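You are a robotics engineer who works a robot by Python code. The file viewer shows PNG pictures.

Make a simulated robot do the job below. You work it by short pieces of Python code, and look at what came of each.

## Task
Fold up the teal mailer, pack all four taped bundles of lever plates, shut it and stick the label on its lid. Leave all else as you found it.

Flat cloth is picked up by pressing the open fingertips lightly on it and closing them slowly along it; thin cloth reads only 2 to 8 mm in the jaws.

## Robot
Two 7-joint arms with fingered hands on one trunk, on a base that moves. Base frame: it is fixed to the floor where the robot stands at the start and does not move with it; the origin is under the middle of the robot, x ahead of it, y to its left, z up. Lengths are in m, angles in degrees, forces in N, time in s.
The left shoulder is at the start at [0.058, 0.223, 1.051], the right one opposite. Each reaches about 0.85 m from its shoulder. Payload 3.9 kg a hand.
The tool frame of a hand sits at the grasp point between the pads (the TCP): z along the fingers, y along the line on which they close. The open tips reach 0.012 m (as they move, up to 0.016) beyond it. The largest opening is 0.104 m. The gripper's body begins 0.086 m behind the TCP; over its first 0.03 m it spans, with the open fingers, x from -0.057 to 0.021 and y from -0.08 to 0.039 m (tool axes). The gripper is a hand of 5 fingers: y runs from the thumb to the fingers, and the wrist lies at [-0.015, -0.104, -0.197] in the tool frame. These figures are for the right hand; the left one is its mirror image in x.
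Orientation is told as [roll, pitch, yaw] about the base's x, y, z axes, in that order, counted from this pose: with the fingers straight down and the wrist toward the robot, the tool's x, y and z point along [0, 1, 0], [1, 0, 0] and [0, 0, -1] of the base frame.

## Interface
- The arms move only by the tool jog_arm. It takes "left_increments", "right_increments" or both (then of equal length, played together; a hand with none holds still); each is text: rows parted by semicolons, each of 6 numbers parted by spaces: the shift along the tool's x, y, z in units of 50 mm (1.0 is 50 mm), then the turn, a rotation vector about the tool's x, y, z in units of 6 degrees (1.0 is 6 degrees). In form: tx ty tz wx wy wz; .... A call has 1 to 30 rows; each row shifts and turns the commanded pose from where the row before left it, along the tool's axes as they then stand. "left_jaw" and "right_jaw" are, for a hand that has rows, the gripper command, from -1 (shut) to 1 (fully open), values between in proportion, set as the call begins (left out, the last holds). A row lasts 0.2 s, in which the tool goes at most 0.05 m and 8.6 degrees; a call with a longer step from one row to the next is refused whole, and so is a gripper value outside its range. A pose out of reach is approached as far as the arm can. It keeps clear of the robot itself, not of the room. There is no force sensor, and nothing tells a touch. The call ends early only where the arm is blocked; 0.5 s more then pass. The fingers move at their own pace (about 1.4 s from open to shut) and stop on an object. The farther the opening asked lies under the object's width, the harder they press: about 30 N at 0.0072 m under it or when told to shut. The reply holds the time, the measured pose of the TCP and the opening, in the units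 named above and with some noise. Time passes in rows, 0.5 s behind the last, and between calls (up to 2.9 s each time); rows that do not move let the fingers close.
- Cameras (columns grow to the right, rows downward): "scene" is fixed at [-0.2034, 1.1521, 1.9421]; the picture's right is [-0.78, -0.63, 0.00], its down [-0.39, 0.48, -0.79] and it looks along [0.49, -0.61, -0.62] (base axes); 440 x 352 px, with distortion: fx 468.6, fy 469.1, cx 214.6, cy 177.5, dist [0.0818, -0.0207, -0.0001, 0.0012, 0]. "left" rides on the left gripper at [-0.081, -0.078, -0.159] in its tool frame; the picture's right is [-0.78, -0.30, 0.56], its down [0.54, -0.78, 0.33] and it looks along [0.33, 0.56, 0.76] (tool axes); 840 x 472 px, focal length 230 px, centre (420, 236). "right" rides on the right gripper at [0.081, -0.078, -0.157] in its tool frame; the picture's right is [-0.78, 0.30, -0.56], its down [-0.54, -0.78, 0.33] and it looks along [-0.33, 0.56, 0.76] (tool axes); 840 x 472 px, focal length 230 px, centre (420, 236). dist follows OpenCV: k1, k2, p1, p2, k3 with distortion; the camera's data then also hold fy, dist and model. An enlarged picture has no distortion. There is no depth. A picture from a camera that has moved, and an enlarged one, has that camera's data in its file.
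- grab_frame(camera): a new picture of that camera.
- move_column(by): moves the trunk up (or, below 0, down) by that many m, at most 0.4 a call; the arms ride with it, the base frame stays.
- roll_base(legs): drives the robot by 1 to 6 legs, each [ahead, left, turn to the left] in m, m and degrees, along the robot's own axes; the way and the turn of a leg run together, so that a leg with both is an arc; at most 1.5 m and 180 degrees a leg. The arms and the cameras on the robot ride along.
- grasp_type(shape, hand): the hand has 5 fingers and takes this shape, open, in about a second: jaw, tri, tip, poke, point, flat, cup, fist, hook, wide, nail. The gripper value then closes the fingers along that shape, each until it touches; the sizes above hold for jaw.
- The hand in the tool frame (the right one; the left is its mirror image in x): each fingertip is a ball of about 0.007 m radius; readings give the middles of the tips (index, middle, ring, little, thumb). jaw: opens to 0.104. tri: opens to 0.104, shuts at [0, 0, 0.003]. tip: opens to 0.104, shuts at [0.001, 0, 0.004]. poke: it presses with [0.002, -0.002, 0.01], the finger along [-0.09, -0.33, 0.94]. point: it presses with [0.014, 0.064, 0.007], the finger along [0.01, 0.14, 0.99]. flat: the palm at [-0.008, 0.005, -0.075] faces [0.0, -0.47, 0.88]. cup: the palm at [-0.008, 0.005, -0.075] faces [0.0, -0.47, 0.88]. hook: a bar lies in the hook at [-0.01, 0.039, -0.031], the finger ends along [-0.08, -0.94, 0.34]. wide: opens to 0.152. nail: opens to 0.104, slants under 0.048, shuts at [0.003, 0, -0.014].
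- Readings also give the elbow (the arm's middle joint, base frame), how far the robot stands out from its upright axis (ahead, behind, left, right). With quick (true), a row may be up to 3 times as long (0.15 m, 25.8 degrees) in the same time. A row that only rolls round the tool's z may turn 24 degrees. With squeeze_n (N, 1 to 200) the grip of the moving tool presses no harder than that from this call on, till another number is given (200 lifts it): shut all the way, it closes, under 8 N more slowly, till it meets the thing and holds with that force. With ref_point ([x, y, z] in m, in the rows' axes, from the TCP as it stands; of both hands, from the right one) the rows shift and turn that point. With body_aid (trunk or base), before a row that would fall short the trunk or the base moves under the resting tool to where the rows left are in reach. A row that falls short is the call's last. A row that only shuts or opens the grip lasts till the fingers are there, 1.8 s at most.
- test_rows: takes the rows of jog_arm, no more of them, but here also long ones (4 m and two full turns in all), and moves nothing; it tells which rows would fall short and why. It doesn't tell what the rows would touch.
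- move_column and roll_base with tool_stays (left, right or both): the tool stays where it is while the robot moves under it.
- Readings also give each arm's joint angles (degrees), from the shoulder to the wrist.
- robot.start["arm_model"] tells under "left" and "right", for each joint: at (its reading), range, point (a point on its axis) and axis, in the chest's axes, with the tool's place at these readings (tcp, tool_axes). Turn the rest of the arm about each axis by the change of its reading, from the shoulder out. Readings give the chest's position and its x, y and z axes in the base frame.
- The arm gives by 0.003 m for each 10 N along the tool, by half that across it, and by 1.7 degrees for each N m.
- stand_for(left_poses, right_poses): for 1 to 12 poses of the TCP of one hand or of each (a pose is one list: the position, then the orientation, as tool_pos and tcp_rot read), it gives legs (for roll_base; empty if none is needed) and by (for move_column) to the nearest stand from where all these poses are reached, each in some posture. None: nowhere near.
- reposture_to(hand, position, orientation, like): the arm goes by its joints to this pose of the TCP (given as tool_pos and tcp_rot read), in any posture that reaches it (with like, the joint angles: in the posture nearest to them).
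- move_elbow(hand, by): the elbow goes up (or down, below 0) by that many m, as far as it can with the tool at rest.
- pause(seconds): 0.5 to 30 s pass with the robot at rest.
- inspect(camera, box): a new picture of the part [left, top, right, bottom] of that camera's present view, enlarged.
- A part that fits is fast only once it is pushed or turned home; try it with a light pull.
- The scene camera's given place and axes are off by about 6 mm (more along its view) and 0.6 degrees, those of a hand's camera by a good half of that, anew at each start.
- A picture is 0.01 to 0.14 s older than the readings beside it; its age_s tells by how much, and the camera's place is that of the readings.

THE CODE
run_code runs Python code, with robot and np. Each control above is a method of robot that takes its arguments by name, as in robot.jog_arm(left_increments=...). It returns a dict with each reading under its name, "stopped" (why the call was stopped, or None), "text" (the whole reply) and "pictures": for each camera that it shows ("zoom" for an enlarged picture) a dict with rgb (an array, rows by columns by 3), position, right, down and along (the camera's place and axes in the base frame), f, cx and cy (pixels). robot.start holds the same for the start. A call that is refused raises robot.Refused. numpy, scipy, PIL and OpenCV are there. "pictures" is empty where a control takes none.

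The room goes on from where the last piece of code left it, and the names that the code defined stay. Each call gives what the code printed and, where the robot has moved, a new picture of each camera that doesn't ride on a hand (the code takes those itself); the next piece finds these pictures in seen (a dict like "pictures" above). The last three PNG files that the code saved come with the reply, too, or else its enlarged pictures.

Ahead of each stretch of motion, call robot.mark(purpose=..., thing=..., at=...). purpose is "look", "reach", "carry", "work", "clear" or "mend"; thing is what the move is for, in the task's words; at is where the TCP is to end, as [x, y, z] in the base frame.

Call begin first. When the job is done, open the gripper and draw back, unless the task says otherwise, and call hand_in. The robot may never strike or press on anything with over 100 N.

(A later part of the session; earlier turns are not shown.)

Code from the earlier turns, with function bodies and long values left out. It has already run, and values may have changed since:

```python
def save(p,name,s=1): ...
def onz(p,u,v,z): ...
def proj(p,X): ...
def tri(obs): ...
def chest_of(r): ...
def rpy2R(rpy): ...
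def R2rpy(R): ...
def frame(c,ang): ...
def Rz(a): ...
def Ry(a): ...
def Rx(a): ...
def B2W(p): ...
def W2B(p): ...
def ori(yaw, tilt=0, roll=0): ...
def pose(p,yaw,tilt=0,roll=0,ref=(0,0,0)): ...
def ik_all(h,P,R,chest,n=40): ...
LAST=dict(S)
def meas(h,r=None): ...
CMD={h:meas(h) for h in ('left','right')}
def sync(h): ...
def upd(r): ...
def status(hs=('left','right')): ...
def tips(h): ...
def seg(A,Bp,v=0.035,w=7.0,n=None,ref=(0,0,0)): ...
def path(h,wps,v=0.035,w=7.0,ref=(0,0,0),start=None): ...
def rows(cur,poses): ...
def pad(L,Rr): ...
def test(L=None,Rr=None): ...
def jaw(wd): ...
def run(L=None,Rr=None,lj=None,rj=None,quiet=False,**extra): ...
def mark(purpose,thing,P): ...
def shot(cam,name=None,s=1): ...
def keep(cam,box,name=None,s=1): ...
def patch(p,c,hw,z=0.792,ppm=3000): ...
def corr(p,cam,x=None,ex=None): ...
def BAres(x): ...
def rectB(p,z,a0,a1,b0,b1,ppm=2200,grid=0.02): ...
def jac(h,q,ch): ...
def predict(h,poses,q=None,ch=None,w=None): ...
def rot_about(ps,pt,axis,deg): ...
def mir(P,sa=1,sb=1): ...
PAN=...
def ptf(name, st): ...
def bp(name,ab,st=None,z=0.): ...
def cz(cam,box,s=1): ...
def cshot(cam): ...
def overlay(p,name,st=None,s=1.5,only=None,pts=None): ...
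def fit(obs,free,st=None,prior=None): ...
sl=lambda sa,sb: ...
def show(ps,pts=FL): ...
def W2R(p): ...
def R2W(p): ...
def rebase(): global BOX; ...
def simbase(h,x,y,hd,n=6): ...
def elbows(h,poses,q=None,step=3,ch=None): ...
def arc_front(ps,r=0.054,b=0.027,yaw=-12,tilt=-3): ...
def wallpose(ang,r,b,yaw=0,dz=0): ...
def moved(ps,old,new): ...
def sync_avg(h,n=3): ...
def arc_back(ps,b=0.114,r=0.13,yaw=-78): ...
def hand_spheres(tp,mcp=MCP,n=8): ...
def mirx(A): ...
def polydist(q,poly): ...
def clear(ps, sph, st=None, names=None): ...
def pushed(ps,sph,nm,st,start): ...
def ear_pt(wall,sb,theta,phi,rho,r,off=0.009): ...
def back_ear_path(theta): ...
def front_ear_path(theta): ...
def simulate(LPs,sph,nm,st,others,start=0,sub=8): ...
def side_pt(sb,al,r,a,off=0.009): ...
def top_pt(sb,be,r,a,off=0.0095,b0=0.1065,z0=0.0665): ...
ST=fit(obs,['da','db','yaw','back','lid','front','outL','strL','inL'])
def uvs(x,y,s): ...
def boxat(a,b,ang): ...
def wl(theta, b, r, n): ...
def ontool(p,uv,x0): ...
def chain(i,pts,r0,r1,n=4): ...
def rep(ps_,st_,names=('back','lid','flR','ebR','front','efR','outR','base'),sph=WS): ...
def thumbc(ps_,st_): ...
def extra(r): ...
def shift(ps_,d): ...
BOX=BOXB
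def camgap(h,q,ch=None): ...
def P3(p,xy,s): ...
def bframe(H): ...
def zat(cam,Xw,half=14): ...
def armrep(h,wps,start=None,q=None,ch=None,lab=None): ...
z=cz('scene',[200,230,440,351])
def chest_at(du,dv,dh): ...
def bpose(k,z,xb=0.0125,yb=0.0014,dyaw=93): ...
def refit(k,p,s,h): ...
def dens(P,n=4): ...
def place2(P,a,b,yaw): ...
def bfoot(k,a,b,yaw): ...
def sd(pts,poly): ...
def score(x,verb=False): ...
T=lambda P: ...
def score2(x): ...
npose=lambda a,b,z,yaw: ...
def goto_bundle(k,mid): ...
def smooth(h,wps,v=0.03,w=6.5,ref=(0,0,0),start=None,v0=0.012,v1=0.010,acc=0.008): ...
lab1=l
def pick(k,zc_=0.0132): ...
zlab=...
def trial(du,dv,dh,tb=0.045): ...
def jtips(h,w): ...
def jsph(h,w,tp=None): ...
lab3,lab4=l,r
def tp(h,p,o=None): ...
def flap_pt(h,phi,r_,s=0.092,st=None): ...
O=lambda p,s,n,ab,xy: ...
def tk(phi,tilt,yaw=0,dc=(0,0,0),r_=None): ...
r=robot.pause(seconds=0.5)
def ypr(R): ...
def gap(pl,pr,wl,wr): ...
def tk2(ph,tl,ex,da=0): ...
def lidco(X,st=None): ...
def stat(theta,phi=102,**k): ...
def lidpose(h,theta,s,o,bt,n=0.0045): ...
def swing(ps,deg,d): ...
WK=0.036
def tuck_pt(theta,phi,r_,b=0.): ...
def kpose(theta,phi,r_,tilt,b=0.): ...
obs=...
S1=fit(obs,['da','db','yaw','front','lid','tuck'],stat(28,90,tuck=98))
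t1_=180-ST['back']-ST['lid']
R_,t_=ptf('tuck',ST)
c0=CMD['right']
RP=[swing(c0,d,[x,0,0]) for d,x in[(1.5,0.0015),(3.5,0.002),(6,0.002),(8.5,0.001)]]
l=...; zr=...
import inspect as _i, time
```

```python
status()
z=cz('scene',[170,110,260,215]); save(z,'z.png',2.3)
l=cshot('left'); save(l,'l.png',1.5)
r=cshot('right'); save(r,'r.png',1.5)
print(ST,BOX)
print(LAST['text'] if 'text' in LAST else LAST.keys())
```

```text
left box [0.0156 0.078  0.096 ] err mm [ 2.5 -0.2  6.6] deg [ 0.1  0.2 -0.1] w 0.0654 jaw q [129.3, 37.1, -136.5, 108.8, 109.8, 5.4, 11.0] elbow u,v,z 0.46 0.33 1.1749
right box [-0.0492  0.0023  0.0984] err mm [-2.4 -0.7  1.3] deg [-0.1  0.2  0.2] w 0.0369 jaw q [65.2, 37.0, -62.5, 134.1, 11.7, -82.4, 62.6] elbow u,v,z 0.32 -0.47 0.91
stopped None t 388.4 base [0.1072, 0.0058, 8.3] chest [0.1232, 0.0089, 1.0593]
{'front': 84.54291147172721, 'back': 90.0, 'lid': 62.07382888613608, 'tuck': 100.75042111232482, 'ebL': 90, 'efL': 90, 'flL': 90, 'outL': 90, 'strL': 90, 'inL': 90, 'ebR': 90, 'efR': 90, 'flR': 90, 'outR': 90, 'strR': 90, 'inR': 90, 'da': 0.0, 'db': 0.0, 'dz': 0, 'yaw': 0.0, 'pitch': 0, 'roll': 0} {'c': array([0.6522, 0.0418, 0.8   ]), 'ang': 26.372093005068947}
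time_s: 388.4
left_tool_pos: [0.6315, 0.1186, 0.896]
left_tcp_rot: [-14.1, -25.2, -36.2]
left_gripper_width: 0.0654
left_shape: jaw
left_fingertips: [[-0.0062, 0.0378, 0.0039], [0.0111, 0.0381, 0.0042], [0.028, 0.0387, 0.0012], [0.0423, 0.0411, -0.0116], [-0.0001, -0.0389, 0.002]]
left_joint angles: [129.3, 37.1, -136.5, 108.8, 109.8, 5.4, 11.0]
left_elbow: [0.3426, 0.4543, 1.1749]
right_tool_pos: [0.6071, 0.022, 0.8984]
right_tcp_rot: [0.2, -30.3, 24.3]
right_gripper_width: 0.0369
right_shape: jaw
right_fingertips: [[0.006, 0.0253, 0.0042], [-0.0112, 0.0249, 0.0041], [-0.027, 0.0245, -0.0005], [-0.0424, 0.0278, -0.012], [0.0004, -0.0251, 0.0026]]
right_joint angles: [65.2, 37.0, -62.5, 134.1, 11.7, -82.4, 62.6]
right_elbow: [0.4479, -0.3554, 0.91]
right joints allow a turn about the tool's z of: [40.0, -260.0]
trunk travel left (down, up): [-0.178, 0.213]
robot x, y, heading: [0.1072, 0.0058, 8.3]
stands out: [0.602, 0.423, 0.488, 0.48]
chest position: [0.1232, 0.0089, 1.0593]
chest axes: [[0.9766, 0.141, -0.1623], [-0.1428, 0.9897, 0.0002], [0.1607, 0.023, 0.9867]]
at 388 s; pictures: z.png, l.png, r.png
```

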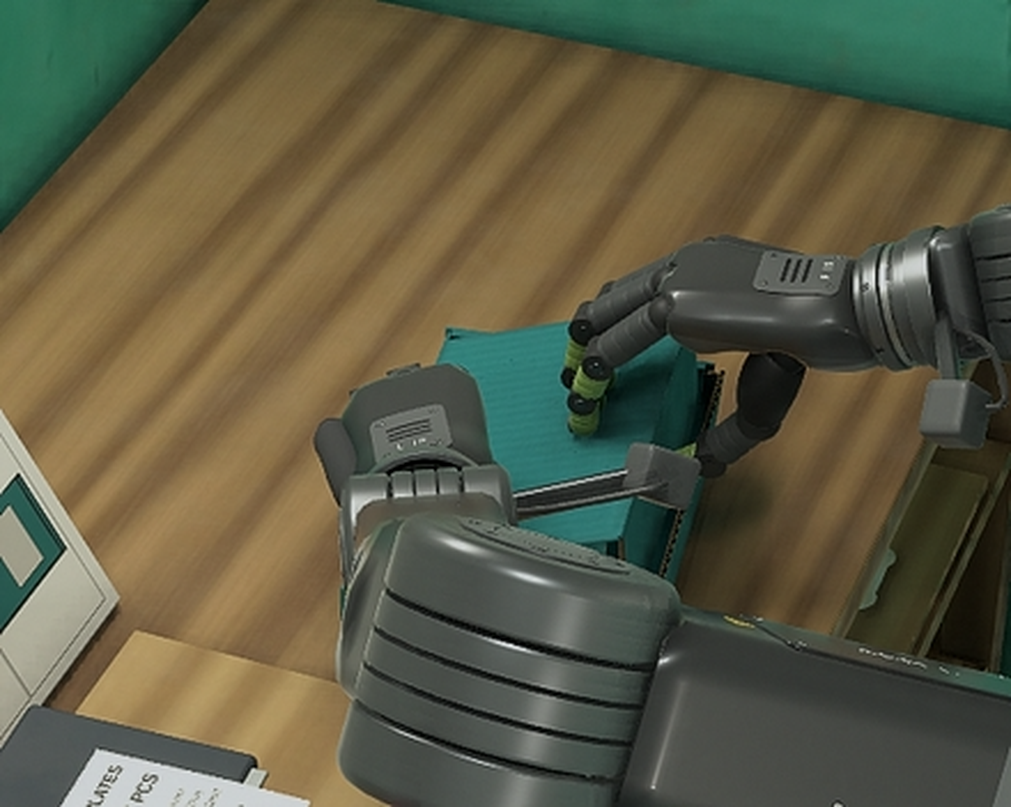

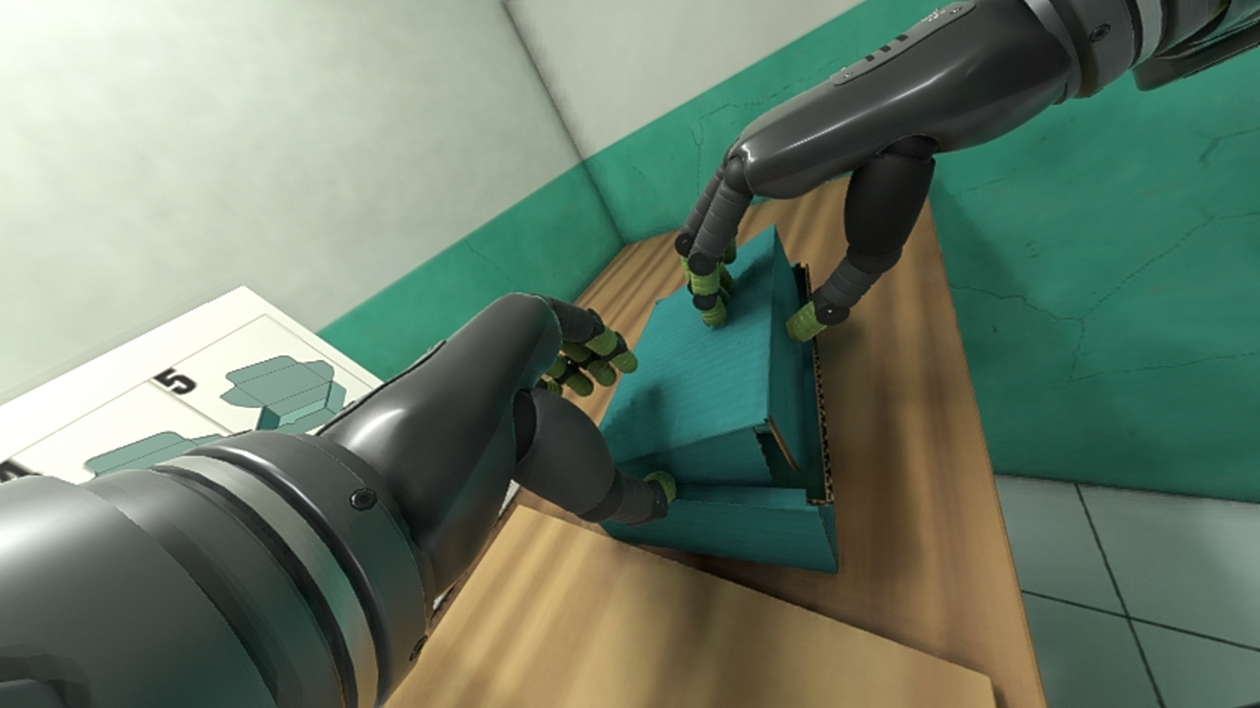

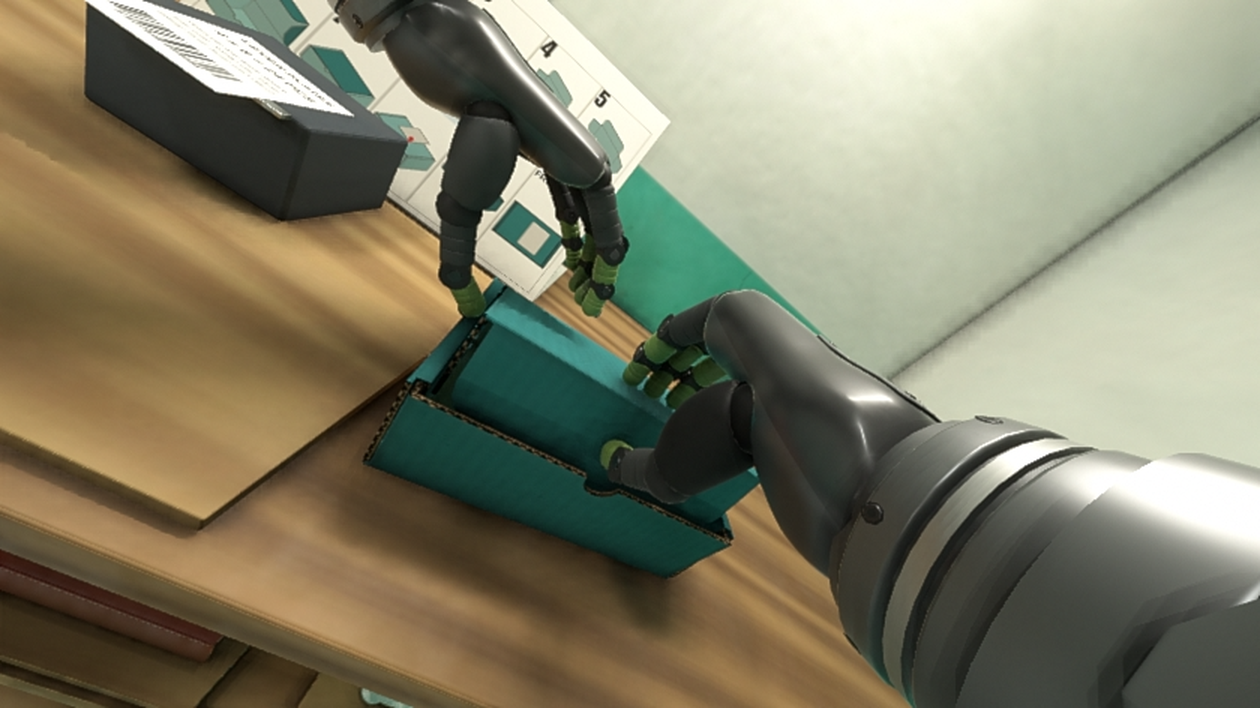

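```python
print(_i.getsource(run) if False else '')
tr=jtips('right',WK); print(tr)
IDX=np.array(tr[0])
print(ypr(CMD['right'][1]), W2B(CMD['right'][0]))
w1=pose((-0.040,0.010,0.105),-1,25,0,ref=IDX)
w2=pose((-0.050,0.012,0.097),0,21,0,ref=IDX)
w3=pose((-0.053,0.012,0.082),0,20,0,ref=IDX)
w4=pose((-0.054,0.012,0.070),0,20,0,ref=IDX)
for w in [CMD['right'],w1,w2,w3,w4]:
    print([np.round(W2B(w[0]+w[1]@np.array(t)),4).tolist() for t in tr])
armrep('right',[w1,w2,w3,w4])
ps=smooth('right',[w1,w2,w3,w4],v=0.012,v0=0.008,v1=0.005,ref=IDX)
print(len(ps)); print(test(None,ps))
```

```text
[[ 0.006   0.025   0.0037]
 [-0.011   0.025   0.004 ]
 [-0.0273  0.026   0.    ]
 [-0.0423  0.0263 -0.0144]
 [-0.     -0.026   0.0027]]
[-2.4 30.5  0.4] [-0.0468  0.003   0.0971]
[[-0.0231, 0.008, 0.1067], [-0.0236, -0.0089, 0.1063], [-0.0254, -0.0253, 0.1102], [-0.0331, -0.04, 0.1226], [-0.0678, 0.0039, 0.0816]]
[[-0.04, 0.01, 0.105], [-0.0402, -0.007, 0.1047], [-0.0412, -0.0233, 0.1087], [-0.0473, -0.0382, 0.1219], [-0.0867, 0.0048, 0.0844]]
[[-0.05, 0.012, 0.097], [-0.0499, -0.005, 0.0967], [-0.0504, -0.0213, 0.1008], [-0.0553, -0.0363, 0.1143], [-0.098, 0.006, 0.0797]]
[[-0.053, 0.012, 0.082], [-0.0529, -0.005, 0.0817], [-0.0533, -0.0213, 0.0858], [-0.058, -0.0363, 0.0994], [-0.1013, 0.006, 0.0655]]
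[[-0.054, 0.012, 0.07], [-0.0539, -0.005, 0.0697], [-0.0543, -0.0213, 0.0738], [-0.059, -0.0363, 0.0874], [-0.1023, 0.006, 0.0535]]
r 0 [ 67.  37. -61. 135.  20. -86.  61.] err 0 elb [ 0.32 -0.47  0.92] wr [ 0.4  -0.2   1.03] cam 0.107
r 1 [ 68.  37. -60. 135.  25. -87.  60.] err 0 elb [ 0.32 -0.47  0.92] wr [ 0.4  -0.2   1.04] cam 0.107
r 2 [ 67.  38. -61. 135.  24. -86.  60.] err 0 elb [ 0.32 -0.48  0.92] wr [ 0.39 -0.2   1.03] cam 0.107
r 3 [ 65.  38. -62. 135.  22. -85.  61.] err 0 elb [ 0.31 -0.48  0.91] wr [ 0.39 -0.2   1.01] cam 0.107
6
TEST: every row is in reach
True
at 388 s; pictures: scene
```

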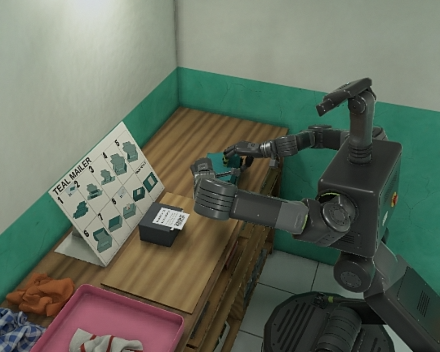

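```python
w4=pose((-0.054,0.012,0.0685),0,20,0,ref=IDX)
ps=smooth('right',[w1,w2,w3,w4],v=0.009,v0=0.007,v1=0.004,ref=IDX)
mark('work','lid of the teal mailer',ps[-1][0])
run(None,ps)
print(tips('right'))
z=cz('scene',[170,110,260,215]); save(z,'z.png',2.3)
l=cshot('left'); save(l,'l.png',1.5)
r=cshot('right'); save(r,'r.png',1.5)
```

```text
right box [-0.079   0.007   0.0663] err mm [-0.2  1.   2.9] deg [ 0.  -0.6  0.1] w 0.0359 jaw q [65.2, 38.4, -62.9, 135.6, 21.3, -85.3, 61.2] elbow u,v,z 0.31 -0.48 0.9113
stopped None t 390.5 base [0.1072, 0.0058, 8.3] chest [0.1238, 0.0118, 1.0596]
[[-0.0538  0.0131  0.0713]
 [-0.0558 -0.0037  0.0718]
 [-0.0562 -0.0199  0.0754]
 [-0.0571 -0.0353  0.0873]
 [-0.1028  0.0069  0.0543]]
at 391 s; pictures: scene, z.png, l.png, r.png
```

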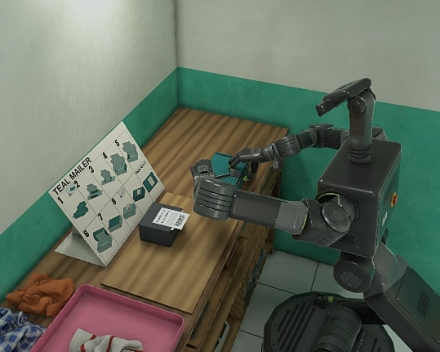

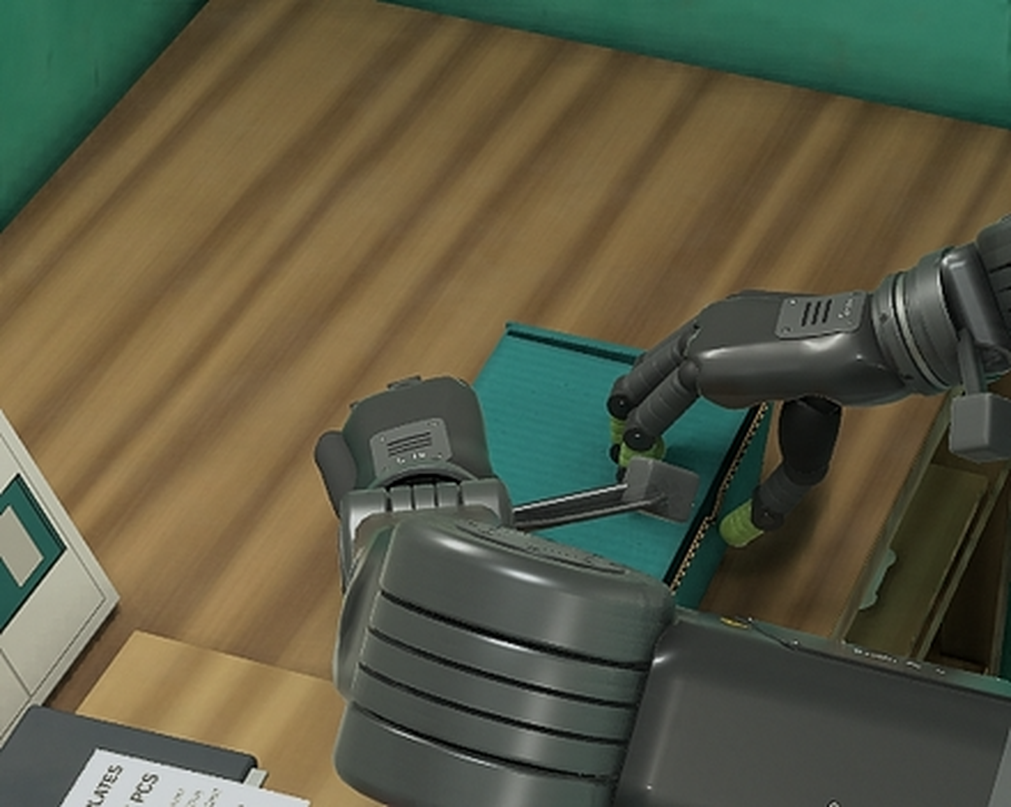

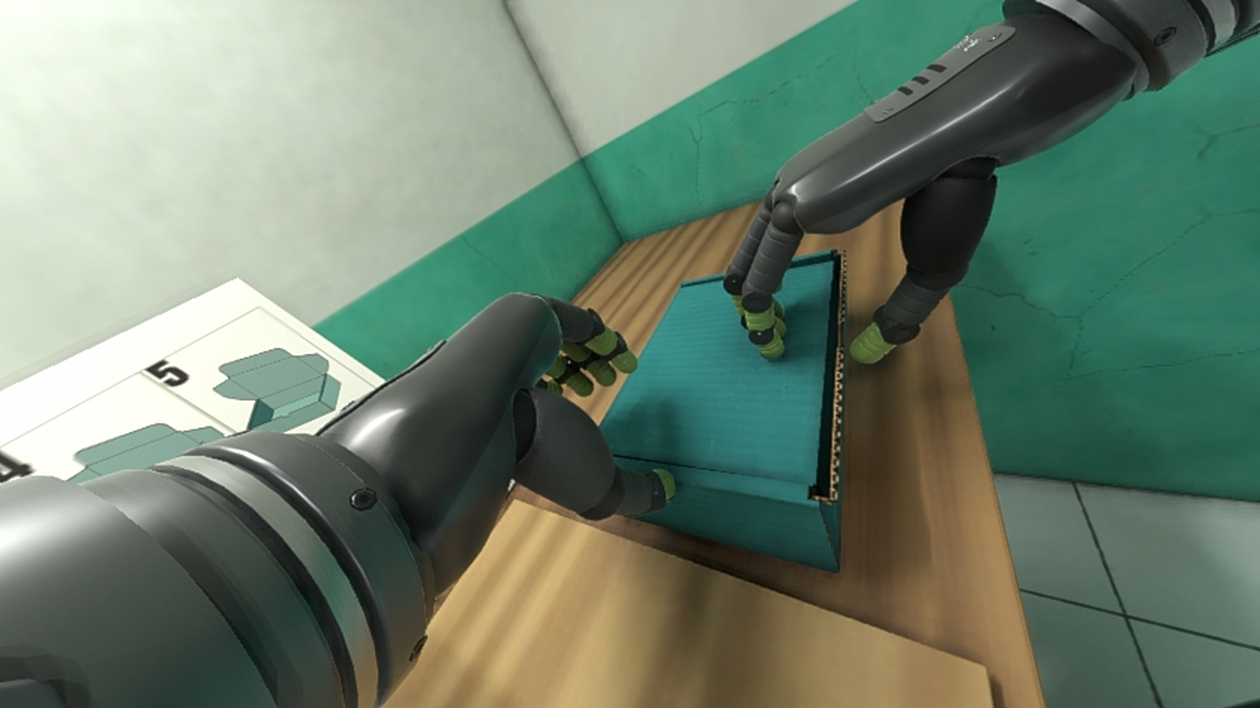

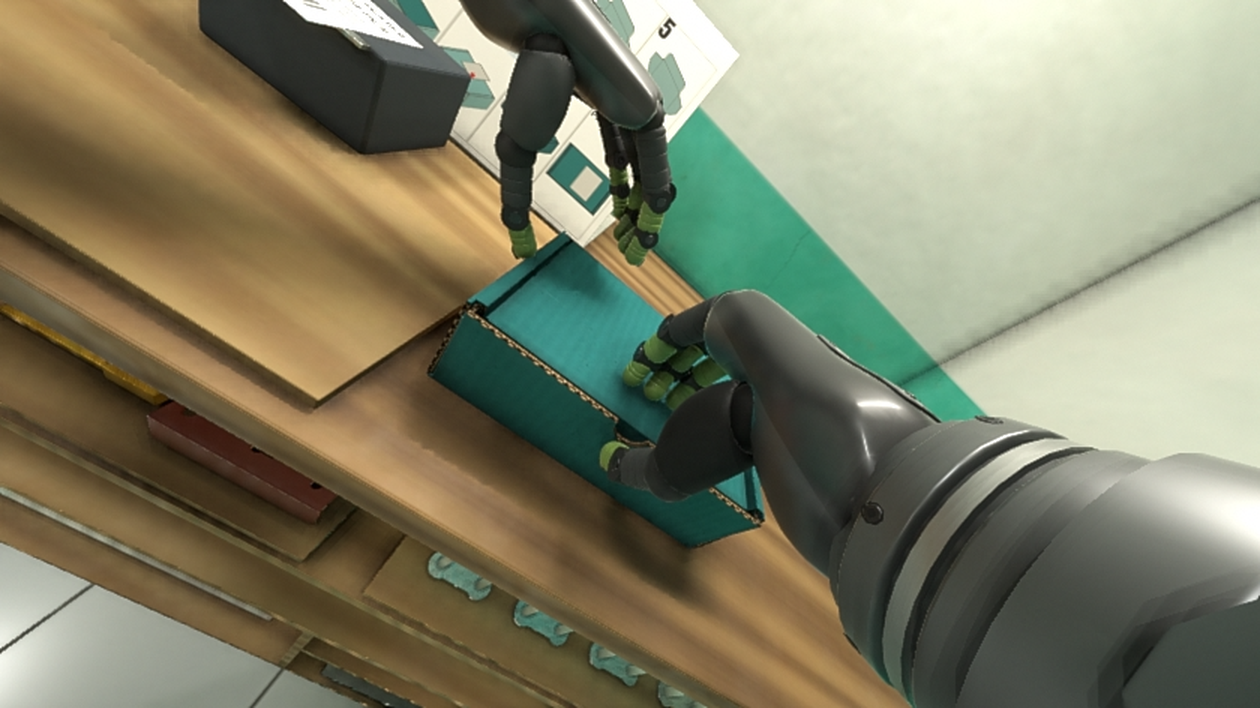

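```python
a=cz('left',[490,140,610,400]); save(a,'a.png',1.6)
b=cz('right',[270,140,530,380]); save(b,'b.png',1.6)
c=cz('scene',[205,145,250,195]); save(c,'c.png',2.3)
print(a['rgb'].shape,b['rgb'].shape,c['rgb'].shape)
```

```text
(472, 840, 3) (472, 840, 3) (351, 440, 3)
at 391 s; pictures: a.png, b.png, c.png
```

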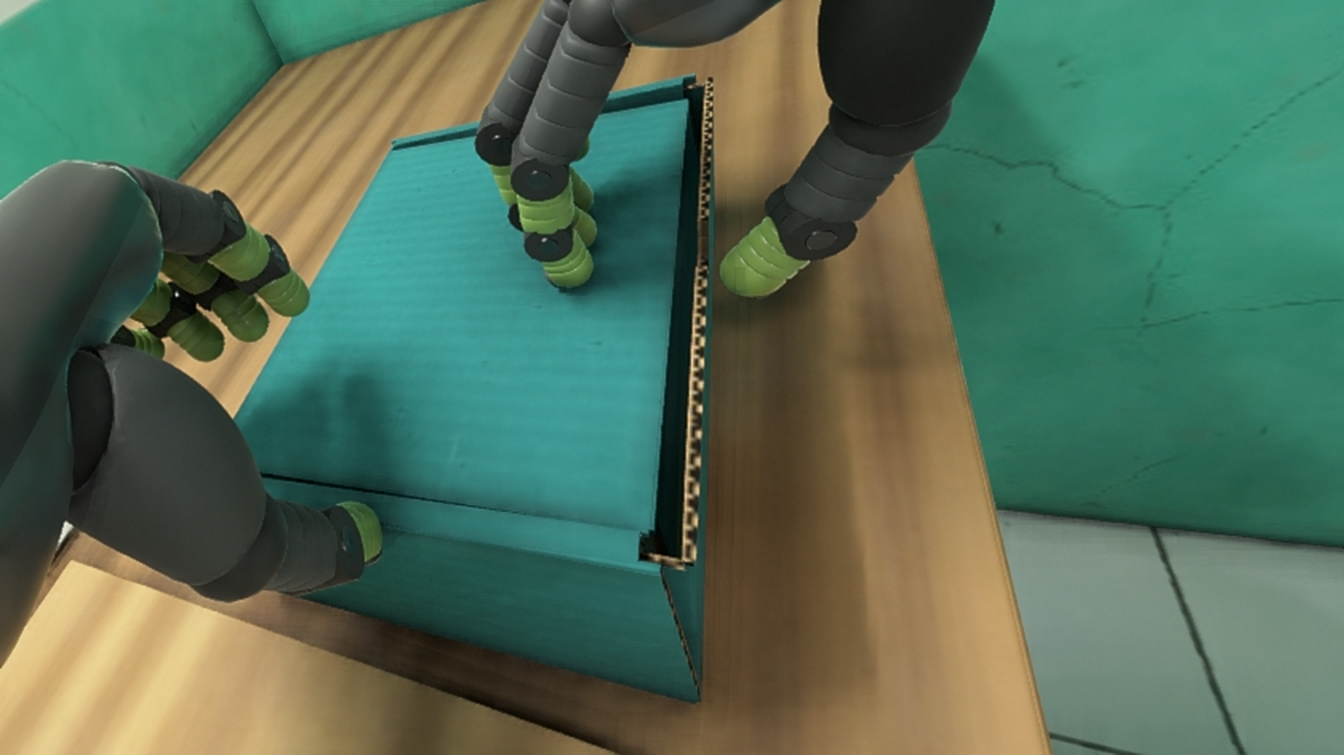

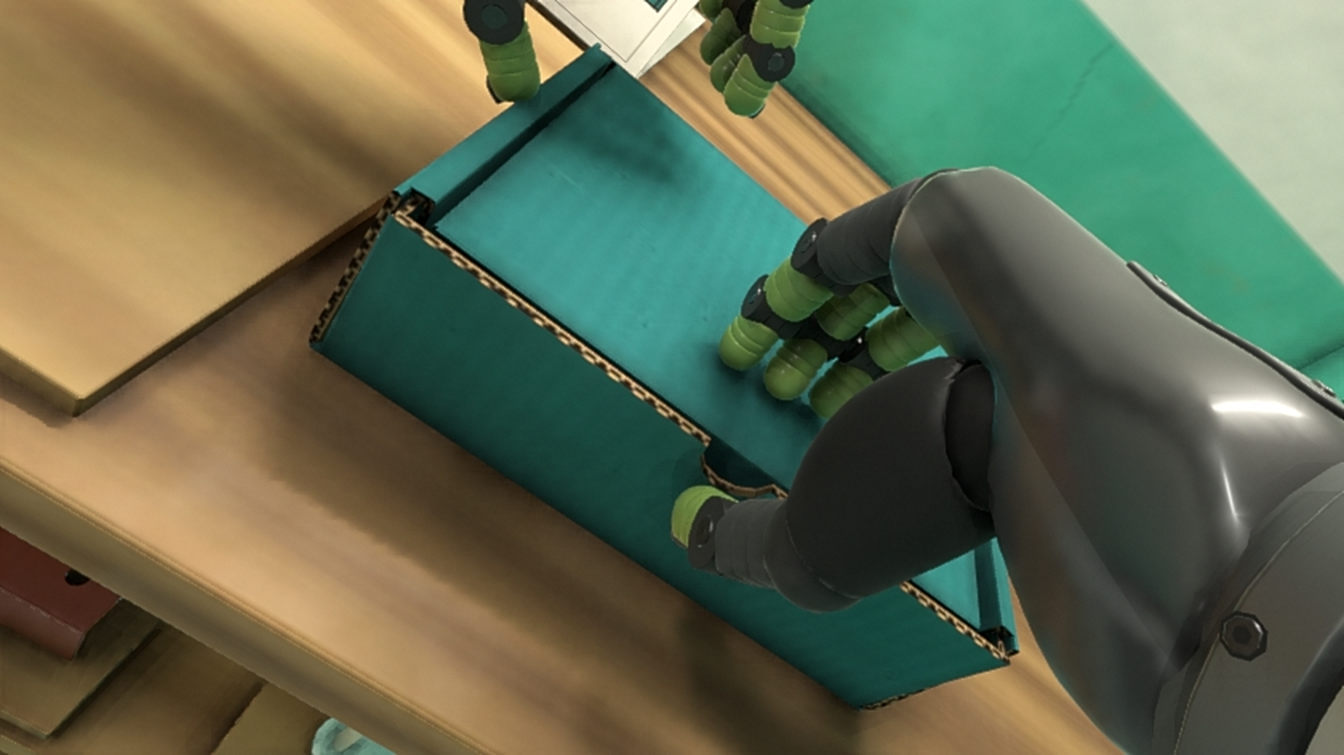

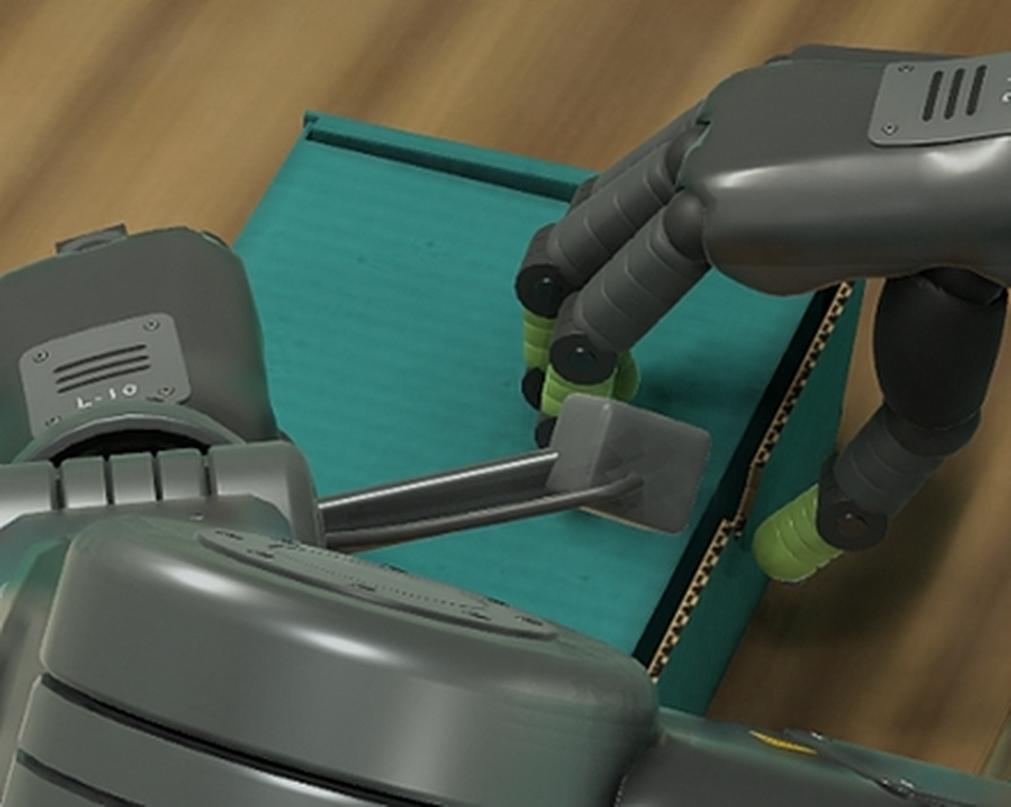

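```python
def T(*obs):
    X,e=tri([(p,)+tuple(uvs(x,y,s)) for p,x,y,s in obs]); return X,e
pts={'lidFL':[(a,657,531,1.6),(b,436,229,1.6)],
     'frontBL':[(a,698,701,1.6),(b,312,347,1.6)],
     'frontTL':[(a,693,562,1.6),(b,396,213,1.6)],
     'frontTR':[(a,711,79,1.6),(b,1008,660,1.6)],
     'lidBR':[(a,393,150,1.6),(c,307,138,2.3)],
     'lidFR':[(a,688,100,1.6),(b,978,625,1.6)],
     'notchL':[(a,703,266,1.6),(b,708,440,1.6),(c,728,521,2.3)],
     'idx':[(a,568,266,1.6),(b,742,347,1.6)],
     'thumb':[(a,746,270,1.6),(b,698,512,1.6),(c,783,552,2.3)]}
for k,o in pts.items():
    X,e=T(*o); print(k,np.round(W2B(X),4),np.round(e,4))
print('lidBL',np.round(W2B(onz(b,*uvs(613,64,1.6),0.8+0.067)),4))
print(PAN['lid'] if 'lid' in PAN else PAN.keys())
print(PAN['front'])
```

```text
lidFL [-0.0718  0.1     0.0655] [0.0002 0.0002]
frontBL [-0.0713  0.1105  0.0036] [0.0004 0.0004]
frontTL [-0.0783  0.1086  0.0689] [0.0002 0.0002]
frontTR [-0.1034 -0.0952  0.0692] [0.0003 0.0003]
lidBR [ 0.0383 -0.1111  0.0667] [0.0006 0.0006]
lidFR [-0.0945 -0.0882  0.0662] [0.0002 0.0002]
notchL [-0.0891  0.0178  0.0687] [0.0007 0.0004 0.0011]
idx [-0.053   0.0132  0.0733] [0.0001 0.0001]
thumb [-0.1005  0.0095  0.0563] [0.0017 0.0003 0.0019]
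lidBL [0.0638 0.0854 0.067 ]
('back', ((0.1345, 0), (0, -1, 0)), [(0.1345, 0.0975), (0.27, 0.0975), (0.27, -0.0975), (0.1345, -0.0975)])
('base', ((-0.0695, 0), (0, 1, 0)), [(-0.0695, 0.1055), (-0.1355, 0.1055), (-0.1355, 0.011), (-0.128, 0.007), (-0.125, 0), (-0.128, -0.007), (-0.1355, -0.011), (-0.1355, -0.1055), (-0.0695, -0.1055)])
at 391 s; pictures: none, as the robot has not moved
```

```python
cen=B2W((-0.016,-0.0035,0)); BOX['c']=np.array([cen[0],cen[1],0.8]); BOX['ang']=BOX['ang']-6.9
print(BOX, W2R(BOX['c']))
for k,o in pts.items():
    X,e=T(*o); print(k,np.round(W2B(X),4))
print(tips('right')); print(tips('left'))
P,R=CMD['right']
wp=(P+R@np.array([0,0.0075,0.001]),R)
ps=seg(CMD['right'],wp,n=2)
mark('work','front wall of the teal mailer',wp[0])
run(None,ps,rj=jaw(0.021))
print(tips('right'))
a=cz('left',[490,140,610,400]); save(a,'a.png',1.6)
b=cz('right',[270,140,530,380]); save(b,'b.png',1.6)
```

```text
{'c': array([0.6394, 0.0315, 0.8   ]), 'ang': 19.47209300506895} [-0.0162  0.153   0.    ]
lidFL [-0.0678  0.0961  0.0655]
frontBL [-0.0686  0.1066  0.0036]
frontTL [-0.0753  0.1038  0.0689]
frontTR [-0.0757 -0.1016  0.0692]
lidBR [ 0.0668 -0.1003  0.0667]
lidFR [-0.0678 -0.0935  0.0662]
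notchL [-0.0751  0.0124  0.0687]
idx [-0.0388  0.0122  0.0733]
thumb [-0.0855  0.0027  0.0563]
[[-0.0396  0.0119  0.0713]
 [-0.0395 -0.005   0.0718]
 [-0.0379 -0.0211  0.0754]
 [-0.037  -0.0365  0.0873]
 [-0.0874 -0.0001  0.0543]]
[[0.034  0.0535 0.1034]
 [0.049  0.0611 0.0995]
 [0.0637 0.07   0.0986]
 [0.0768 0.0809 0.1077]
 [0.0002 0.1125 0.0701]]
right box [-0.0581  0.0013  0.0691] err mm [-2.  -1.5  4.1] deg [-0.  -0.4  0.1] w 0.0258 jaw q [65.8, 37.8, -62.5, 134.2, 22.2, -84.9, 60.6] elbow u,v,z 0.32 -0.48 0.9152
stopped None t 391.5 base [0.1072, 0.0058, 8.3] chest [0.124, 0.0093, 1.0598]
[[-0.0392  0.0099  0.072 ]
 [-0.0365 -0.0077  0.0726]
 [-0.0406 -0.024   0.0751]
 [-0.0399 -0.0385  0.087 ]
 [-0.0776 -0.0012  0.0584]]
at 392 s; pictures: scene, a.png, b.png
```

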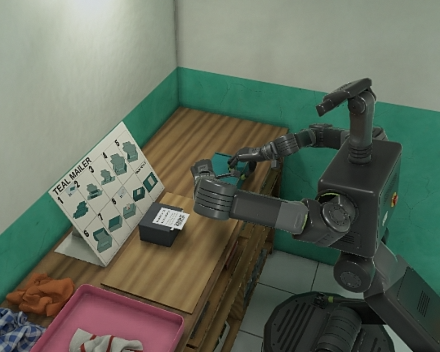

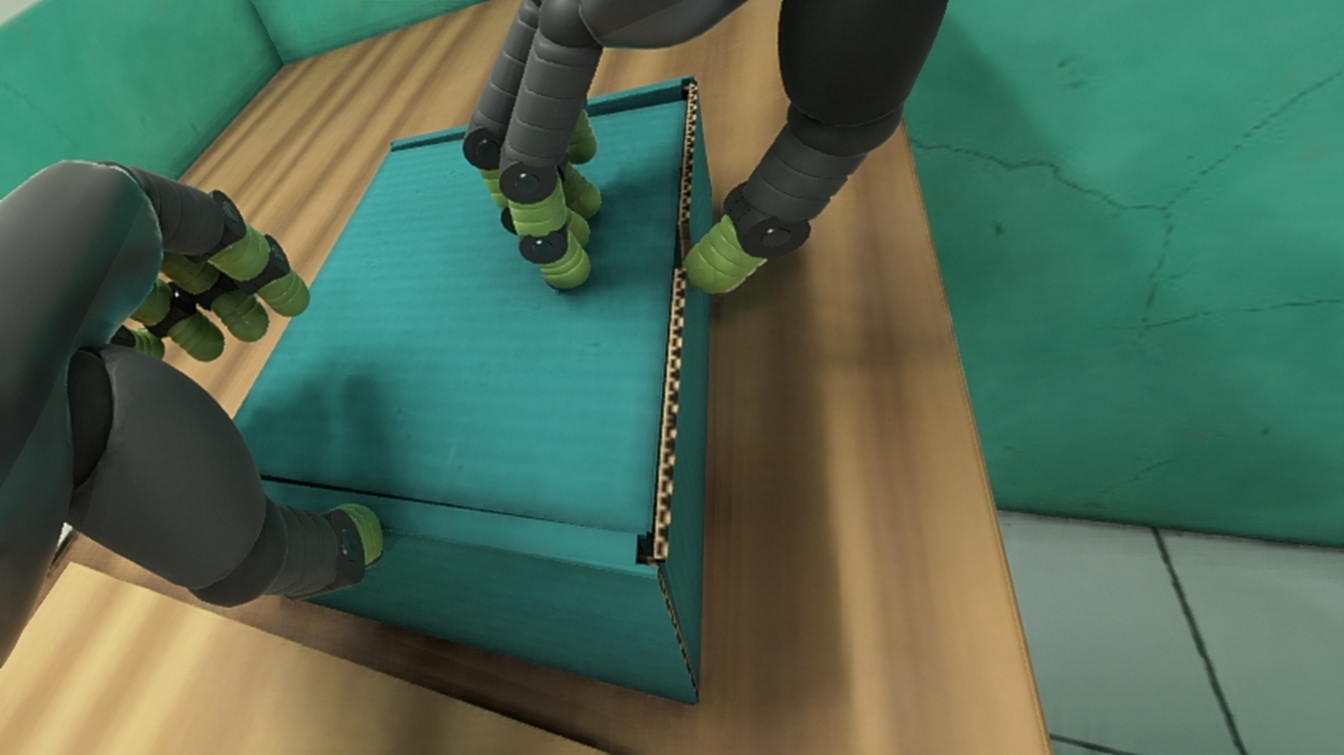

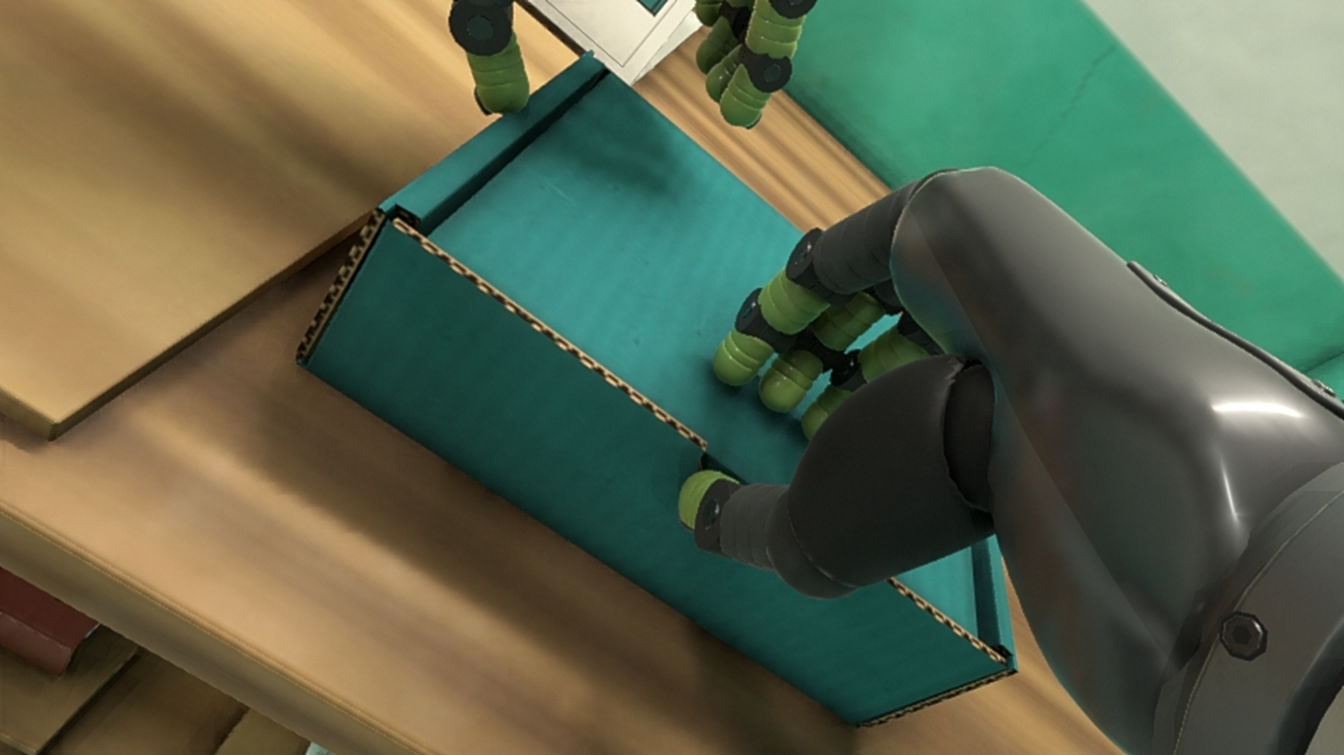

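```python
zl=cz('scene',[150,195,200,240]); save(zl,'zl.png',2.3)
save(lab1,'lab1.png',1.5); save(lab4,'lab4.png',1.5)
for n,p in [('lab1',lab1),('lab3',lab3),('lab4',lab4),('zlab',zlab),('zl',zl)]:
    print(n,np.round(W2R(np.array(p['position'])),3),p['f'],p['rgb'].shape)
```

```text
lab1 [0.039 0.515 0.182] 230.0 (472, 840, 3)
lab3 [-0.057  0.127  0.419] 230.0 (472, 840, 3)
lab4 [-0.075 -0.103  0.309] 230.0 (472, 840, 3)
zlab [-0.484  1.481  1.144] 3431.7 (351, 440, 3)
zl [-0.484  1.481  1.144] 3666.2 (351, 440, 3)
at 392 s; pictures: zl.png, lab1.png, lab4.png
```

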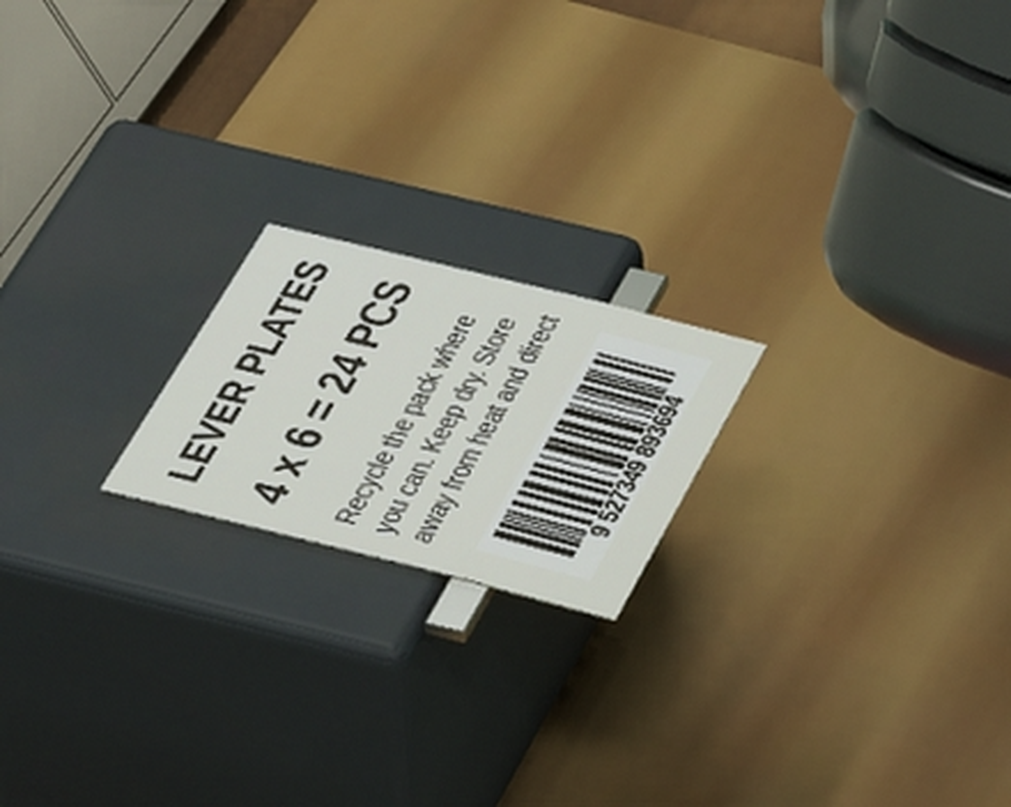

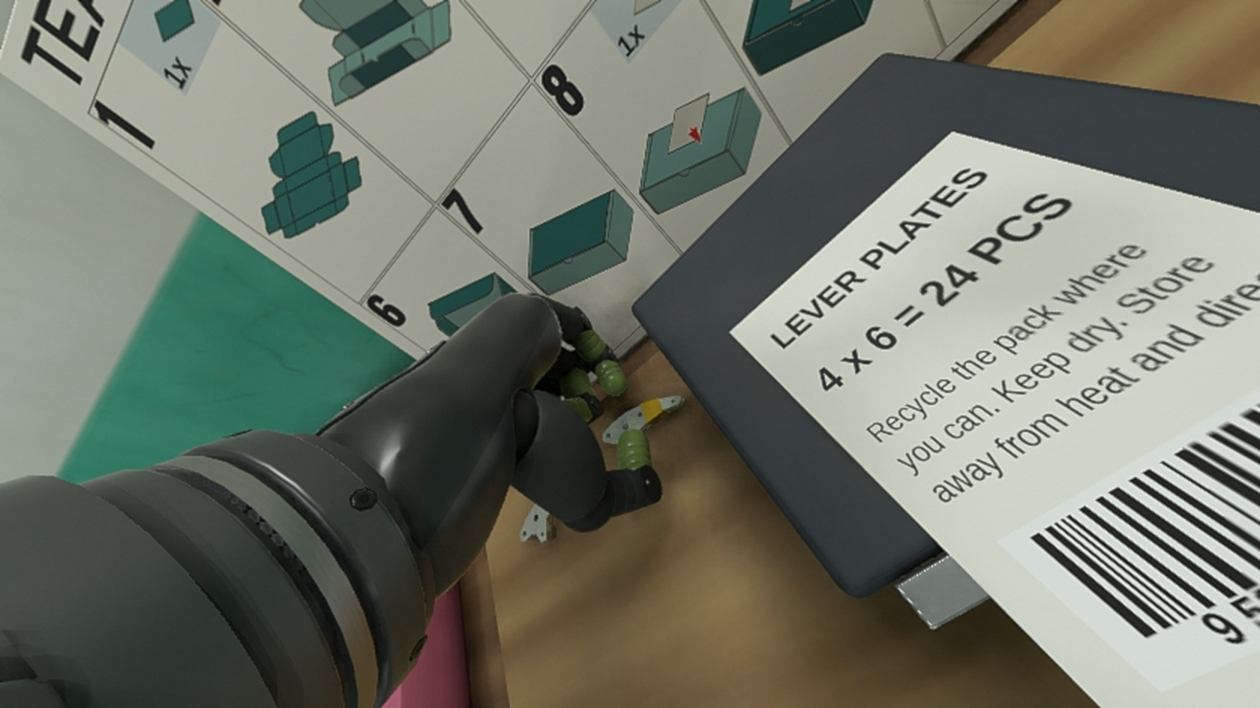

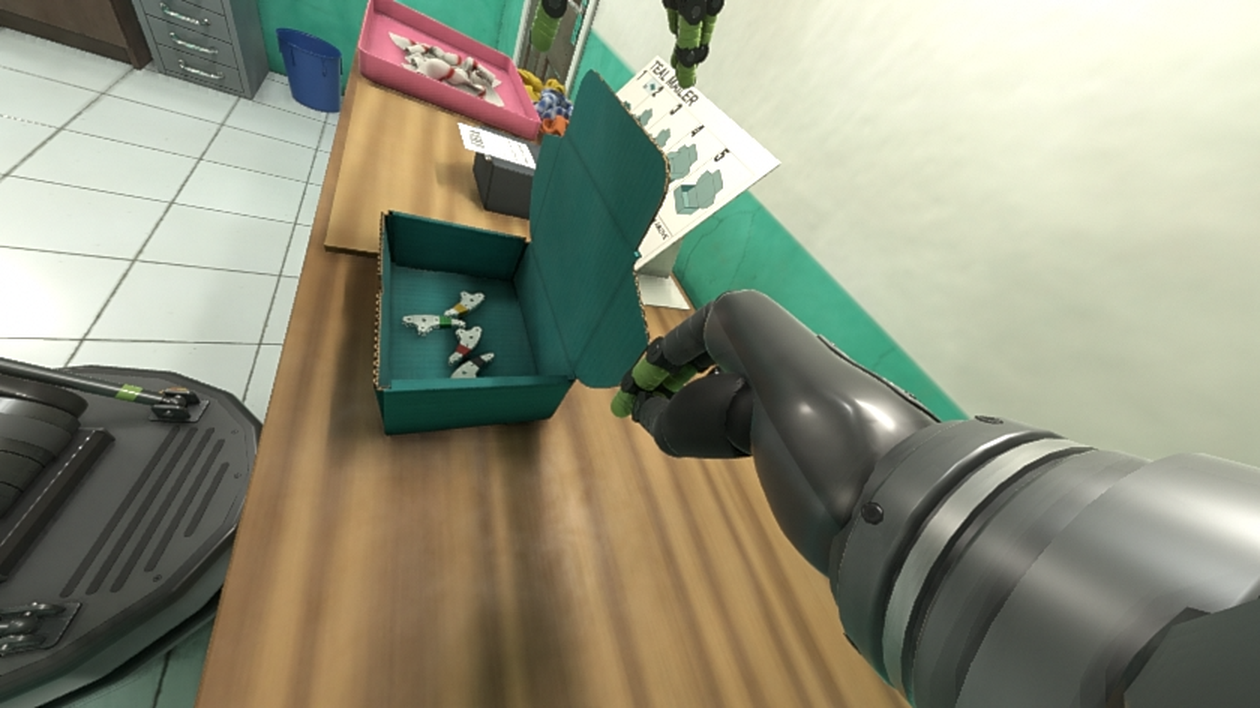

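```python
for k,o in {'farL':[(zl,101,489,2.3),(lab1,730,333,1.5)],'farR':[(zl,268,223,2.3),(lab1,953,131,1.5)],
  'nearL':[(zl,615,621,2.3),(lab4,458,123,1.5)],'nearR':[(zl,767,346,2.3),(lab4,466,149,1.5)],
  'barL_near':[(zl,464,631,2.3),(lab1,932,628,1.5)],'barL_far':[(zl,426,624,2.3),(lab1,896,585,1.5)]}.items():
    X,e=T(*o); print(k,np.round(W2R(X),4),np.round(e,4))
for zz in (0.076,0.080,0.084):
    print(zz,[np.round(W2R(onz(zl,*uvs(x,y,2.3),0.8+zz))[:2],4).tolist() for x,y in [(101,489),(268,223),(767,346),(615,621),(464,631),(669,277)]])
    print('   lab1',[np.round(W2R(onz(lab1,*uvs(x,y,1.5),0.8+zz))[:2],4).tolist() for x,y in [(730,333),(953,131),(932,628),(1100,707),(1259,212)]])
rr=cz('right',[130,0,330,110]); save(rr,'rr.png',1.6)
cc=cz('right',[290,20,450,170]); save(cc,'cc.png',1.6)
cs=cz('scene',[110,165,165,215]); save(cs,'cs.png',2.3)
```

```text
farL [0.0955 0.5155 0.0844] [0.0001 0.0001]
farR [0.101  0.4368 0.0819] [0.0002 0.0002]
nearL [-0.0043  0.5101  0.082 ] [0.0006 0.0006]
nearR [-0.0002  0.4336  0.0817] [0.0002 0.0002]
barL_near [0.0193 0.5235 0.0838] [0.0002 0.0002]
barL_far [0.0267 0.5239 0.0831] [0.0002 0.0002]
0.076 [[0.1002, 0.5078], [0.1041, 0.4312], [0.0027, 0.4278], [-0.0009, 0.5044], [0.0232, 0.5167], [0.0274, 0.4171]]
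   lab1 [[0.1003, 0.5156], [0.1049, 0.4321], [0.0175, 0.5241], [0.0013, 0.5107], [0.0483, 0.4294]]
0.08 [[0.0981, 0.5114], [0.1019, 0.4351], [0.0009, 0.4318], [-0.0027, 0.5081], [0.0213, 0.5203], [0.0255, 0.4211]]
   lab1 [[0.098, 0.5156], [0.1024, 0.4352], [0.0183, 0.5237], [0.0027, 0.5108], [0.0479, 0.4326]]
0.084 [[0.0959, 0.5151], [0.0997, 0.4391], [-0.0009, 0.4357], [-0.0045, 0.5118], [0.0194, 0.5239], [0.0236, 0.4251]]
   lab1 [[0.0956, 0.5155], [0.0999, 0.4383], [0.0191, 0.5234], [0.0041, 0.511], [0.0476, 0.4359]]
at 392 s; pictures: rr.png, cc.png, cs.png
```

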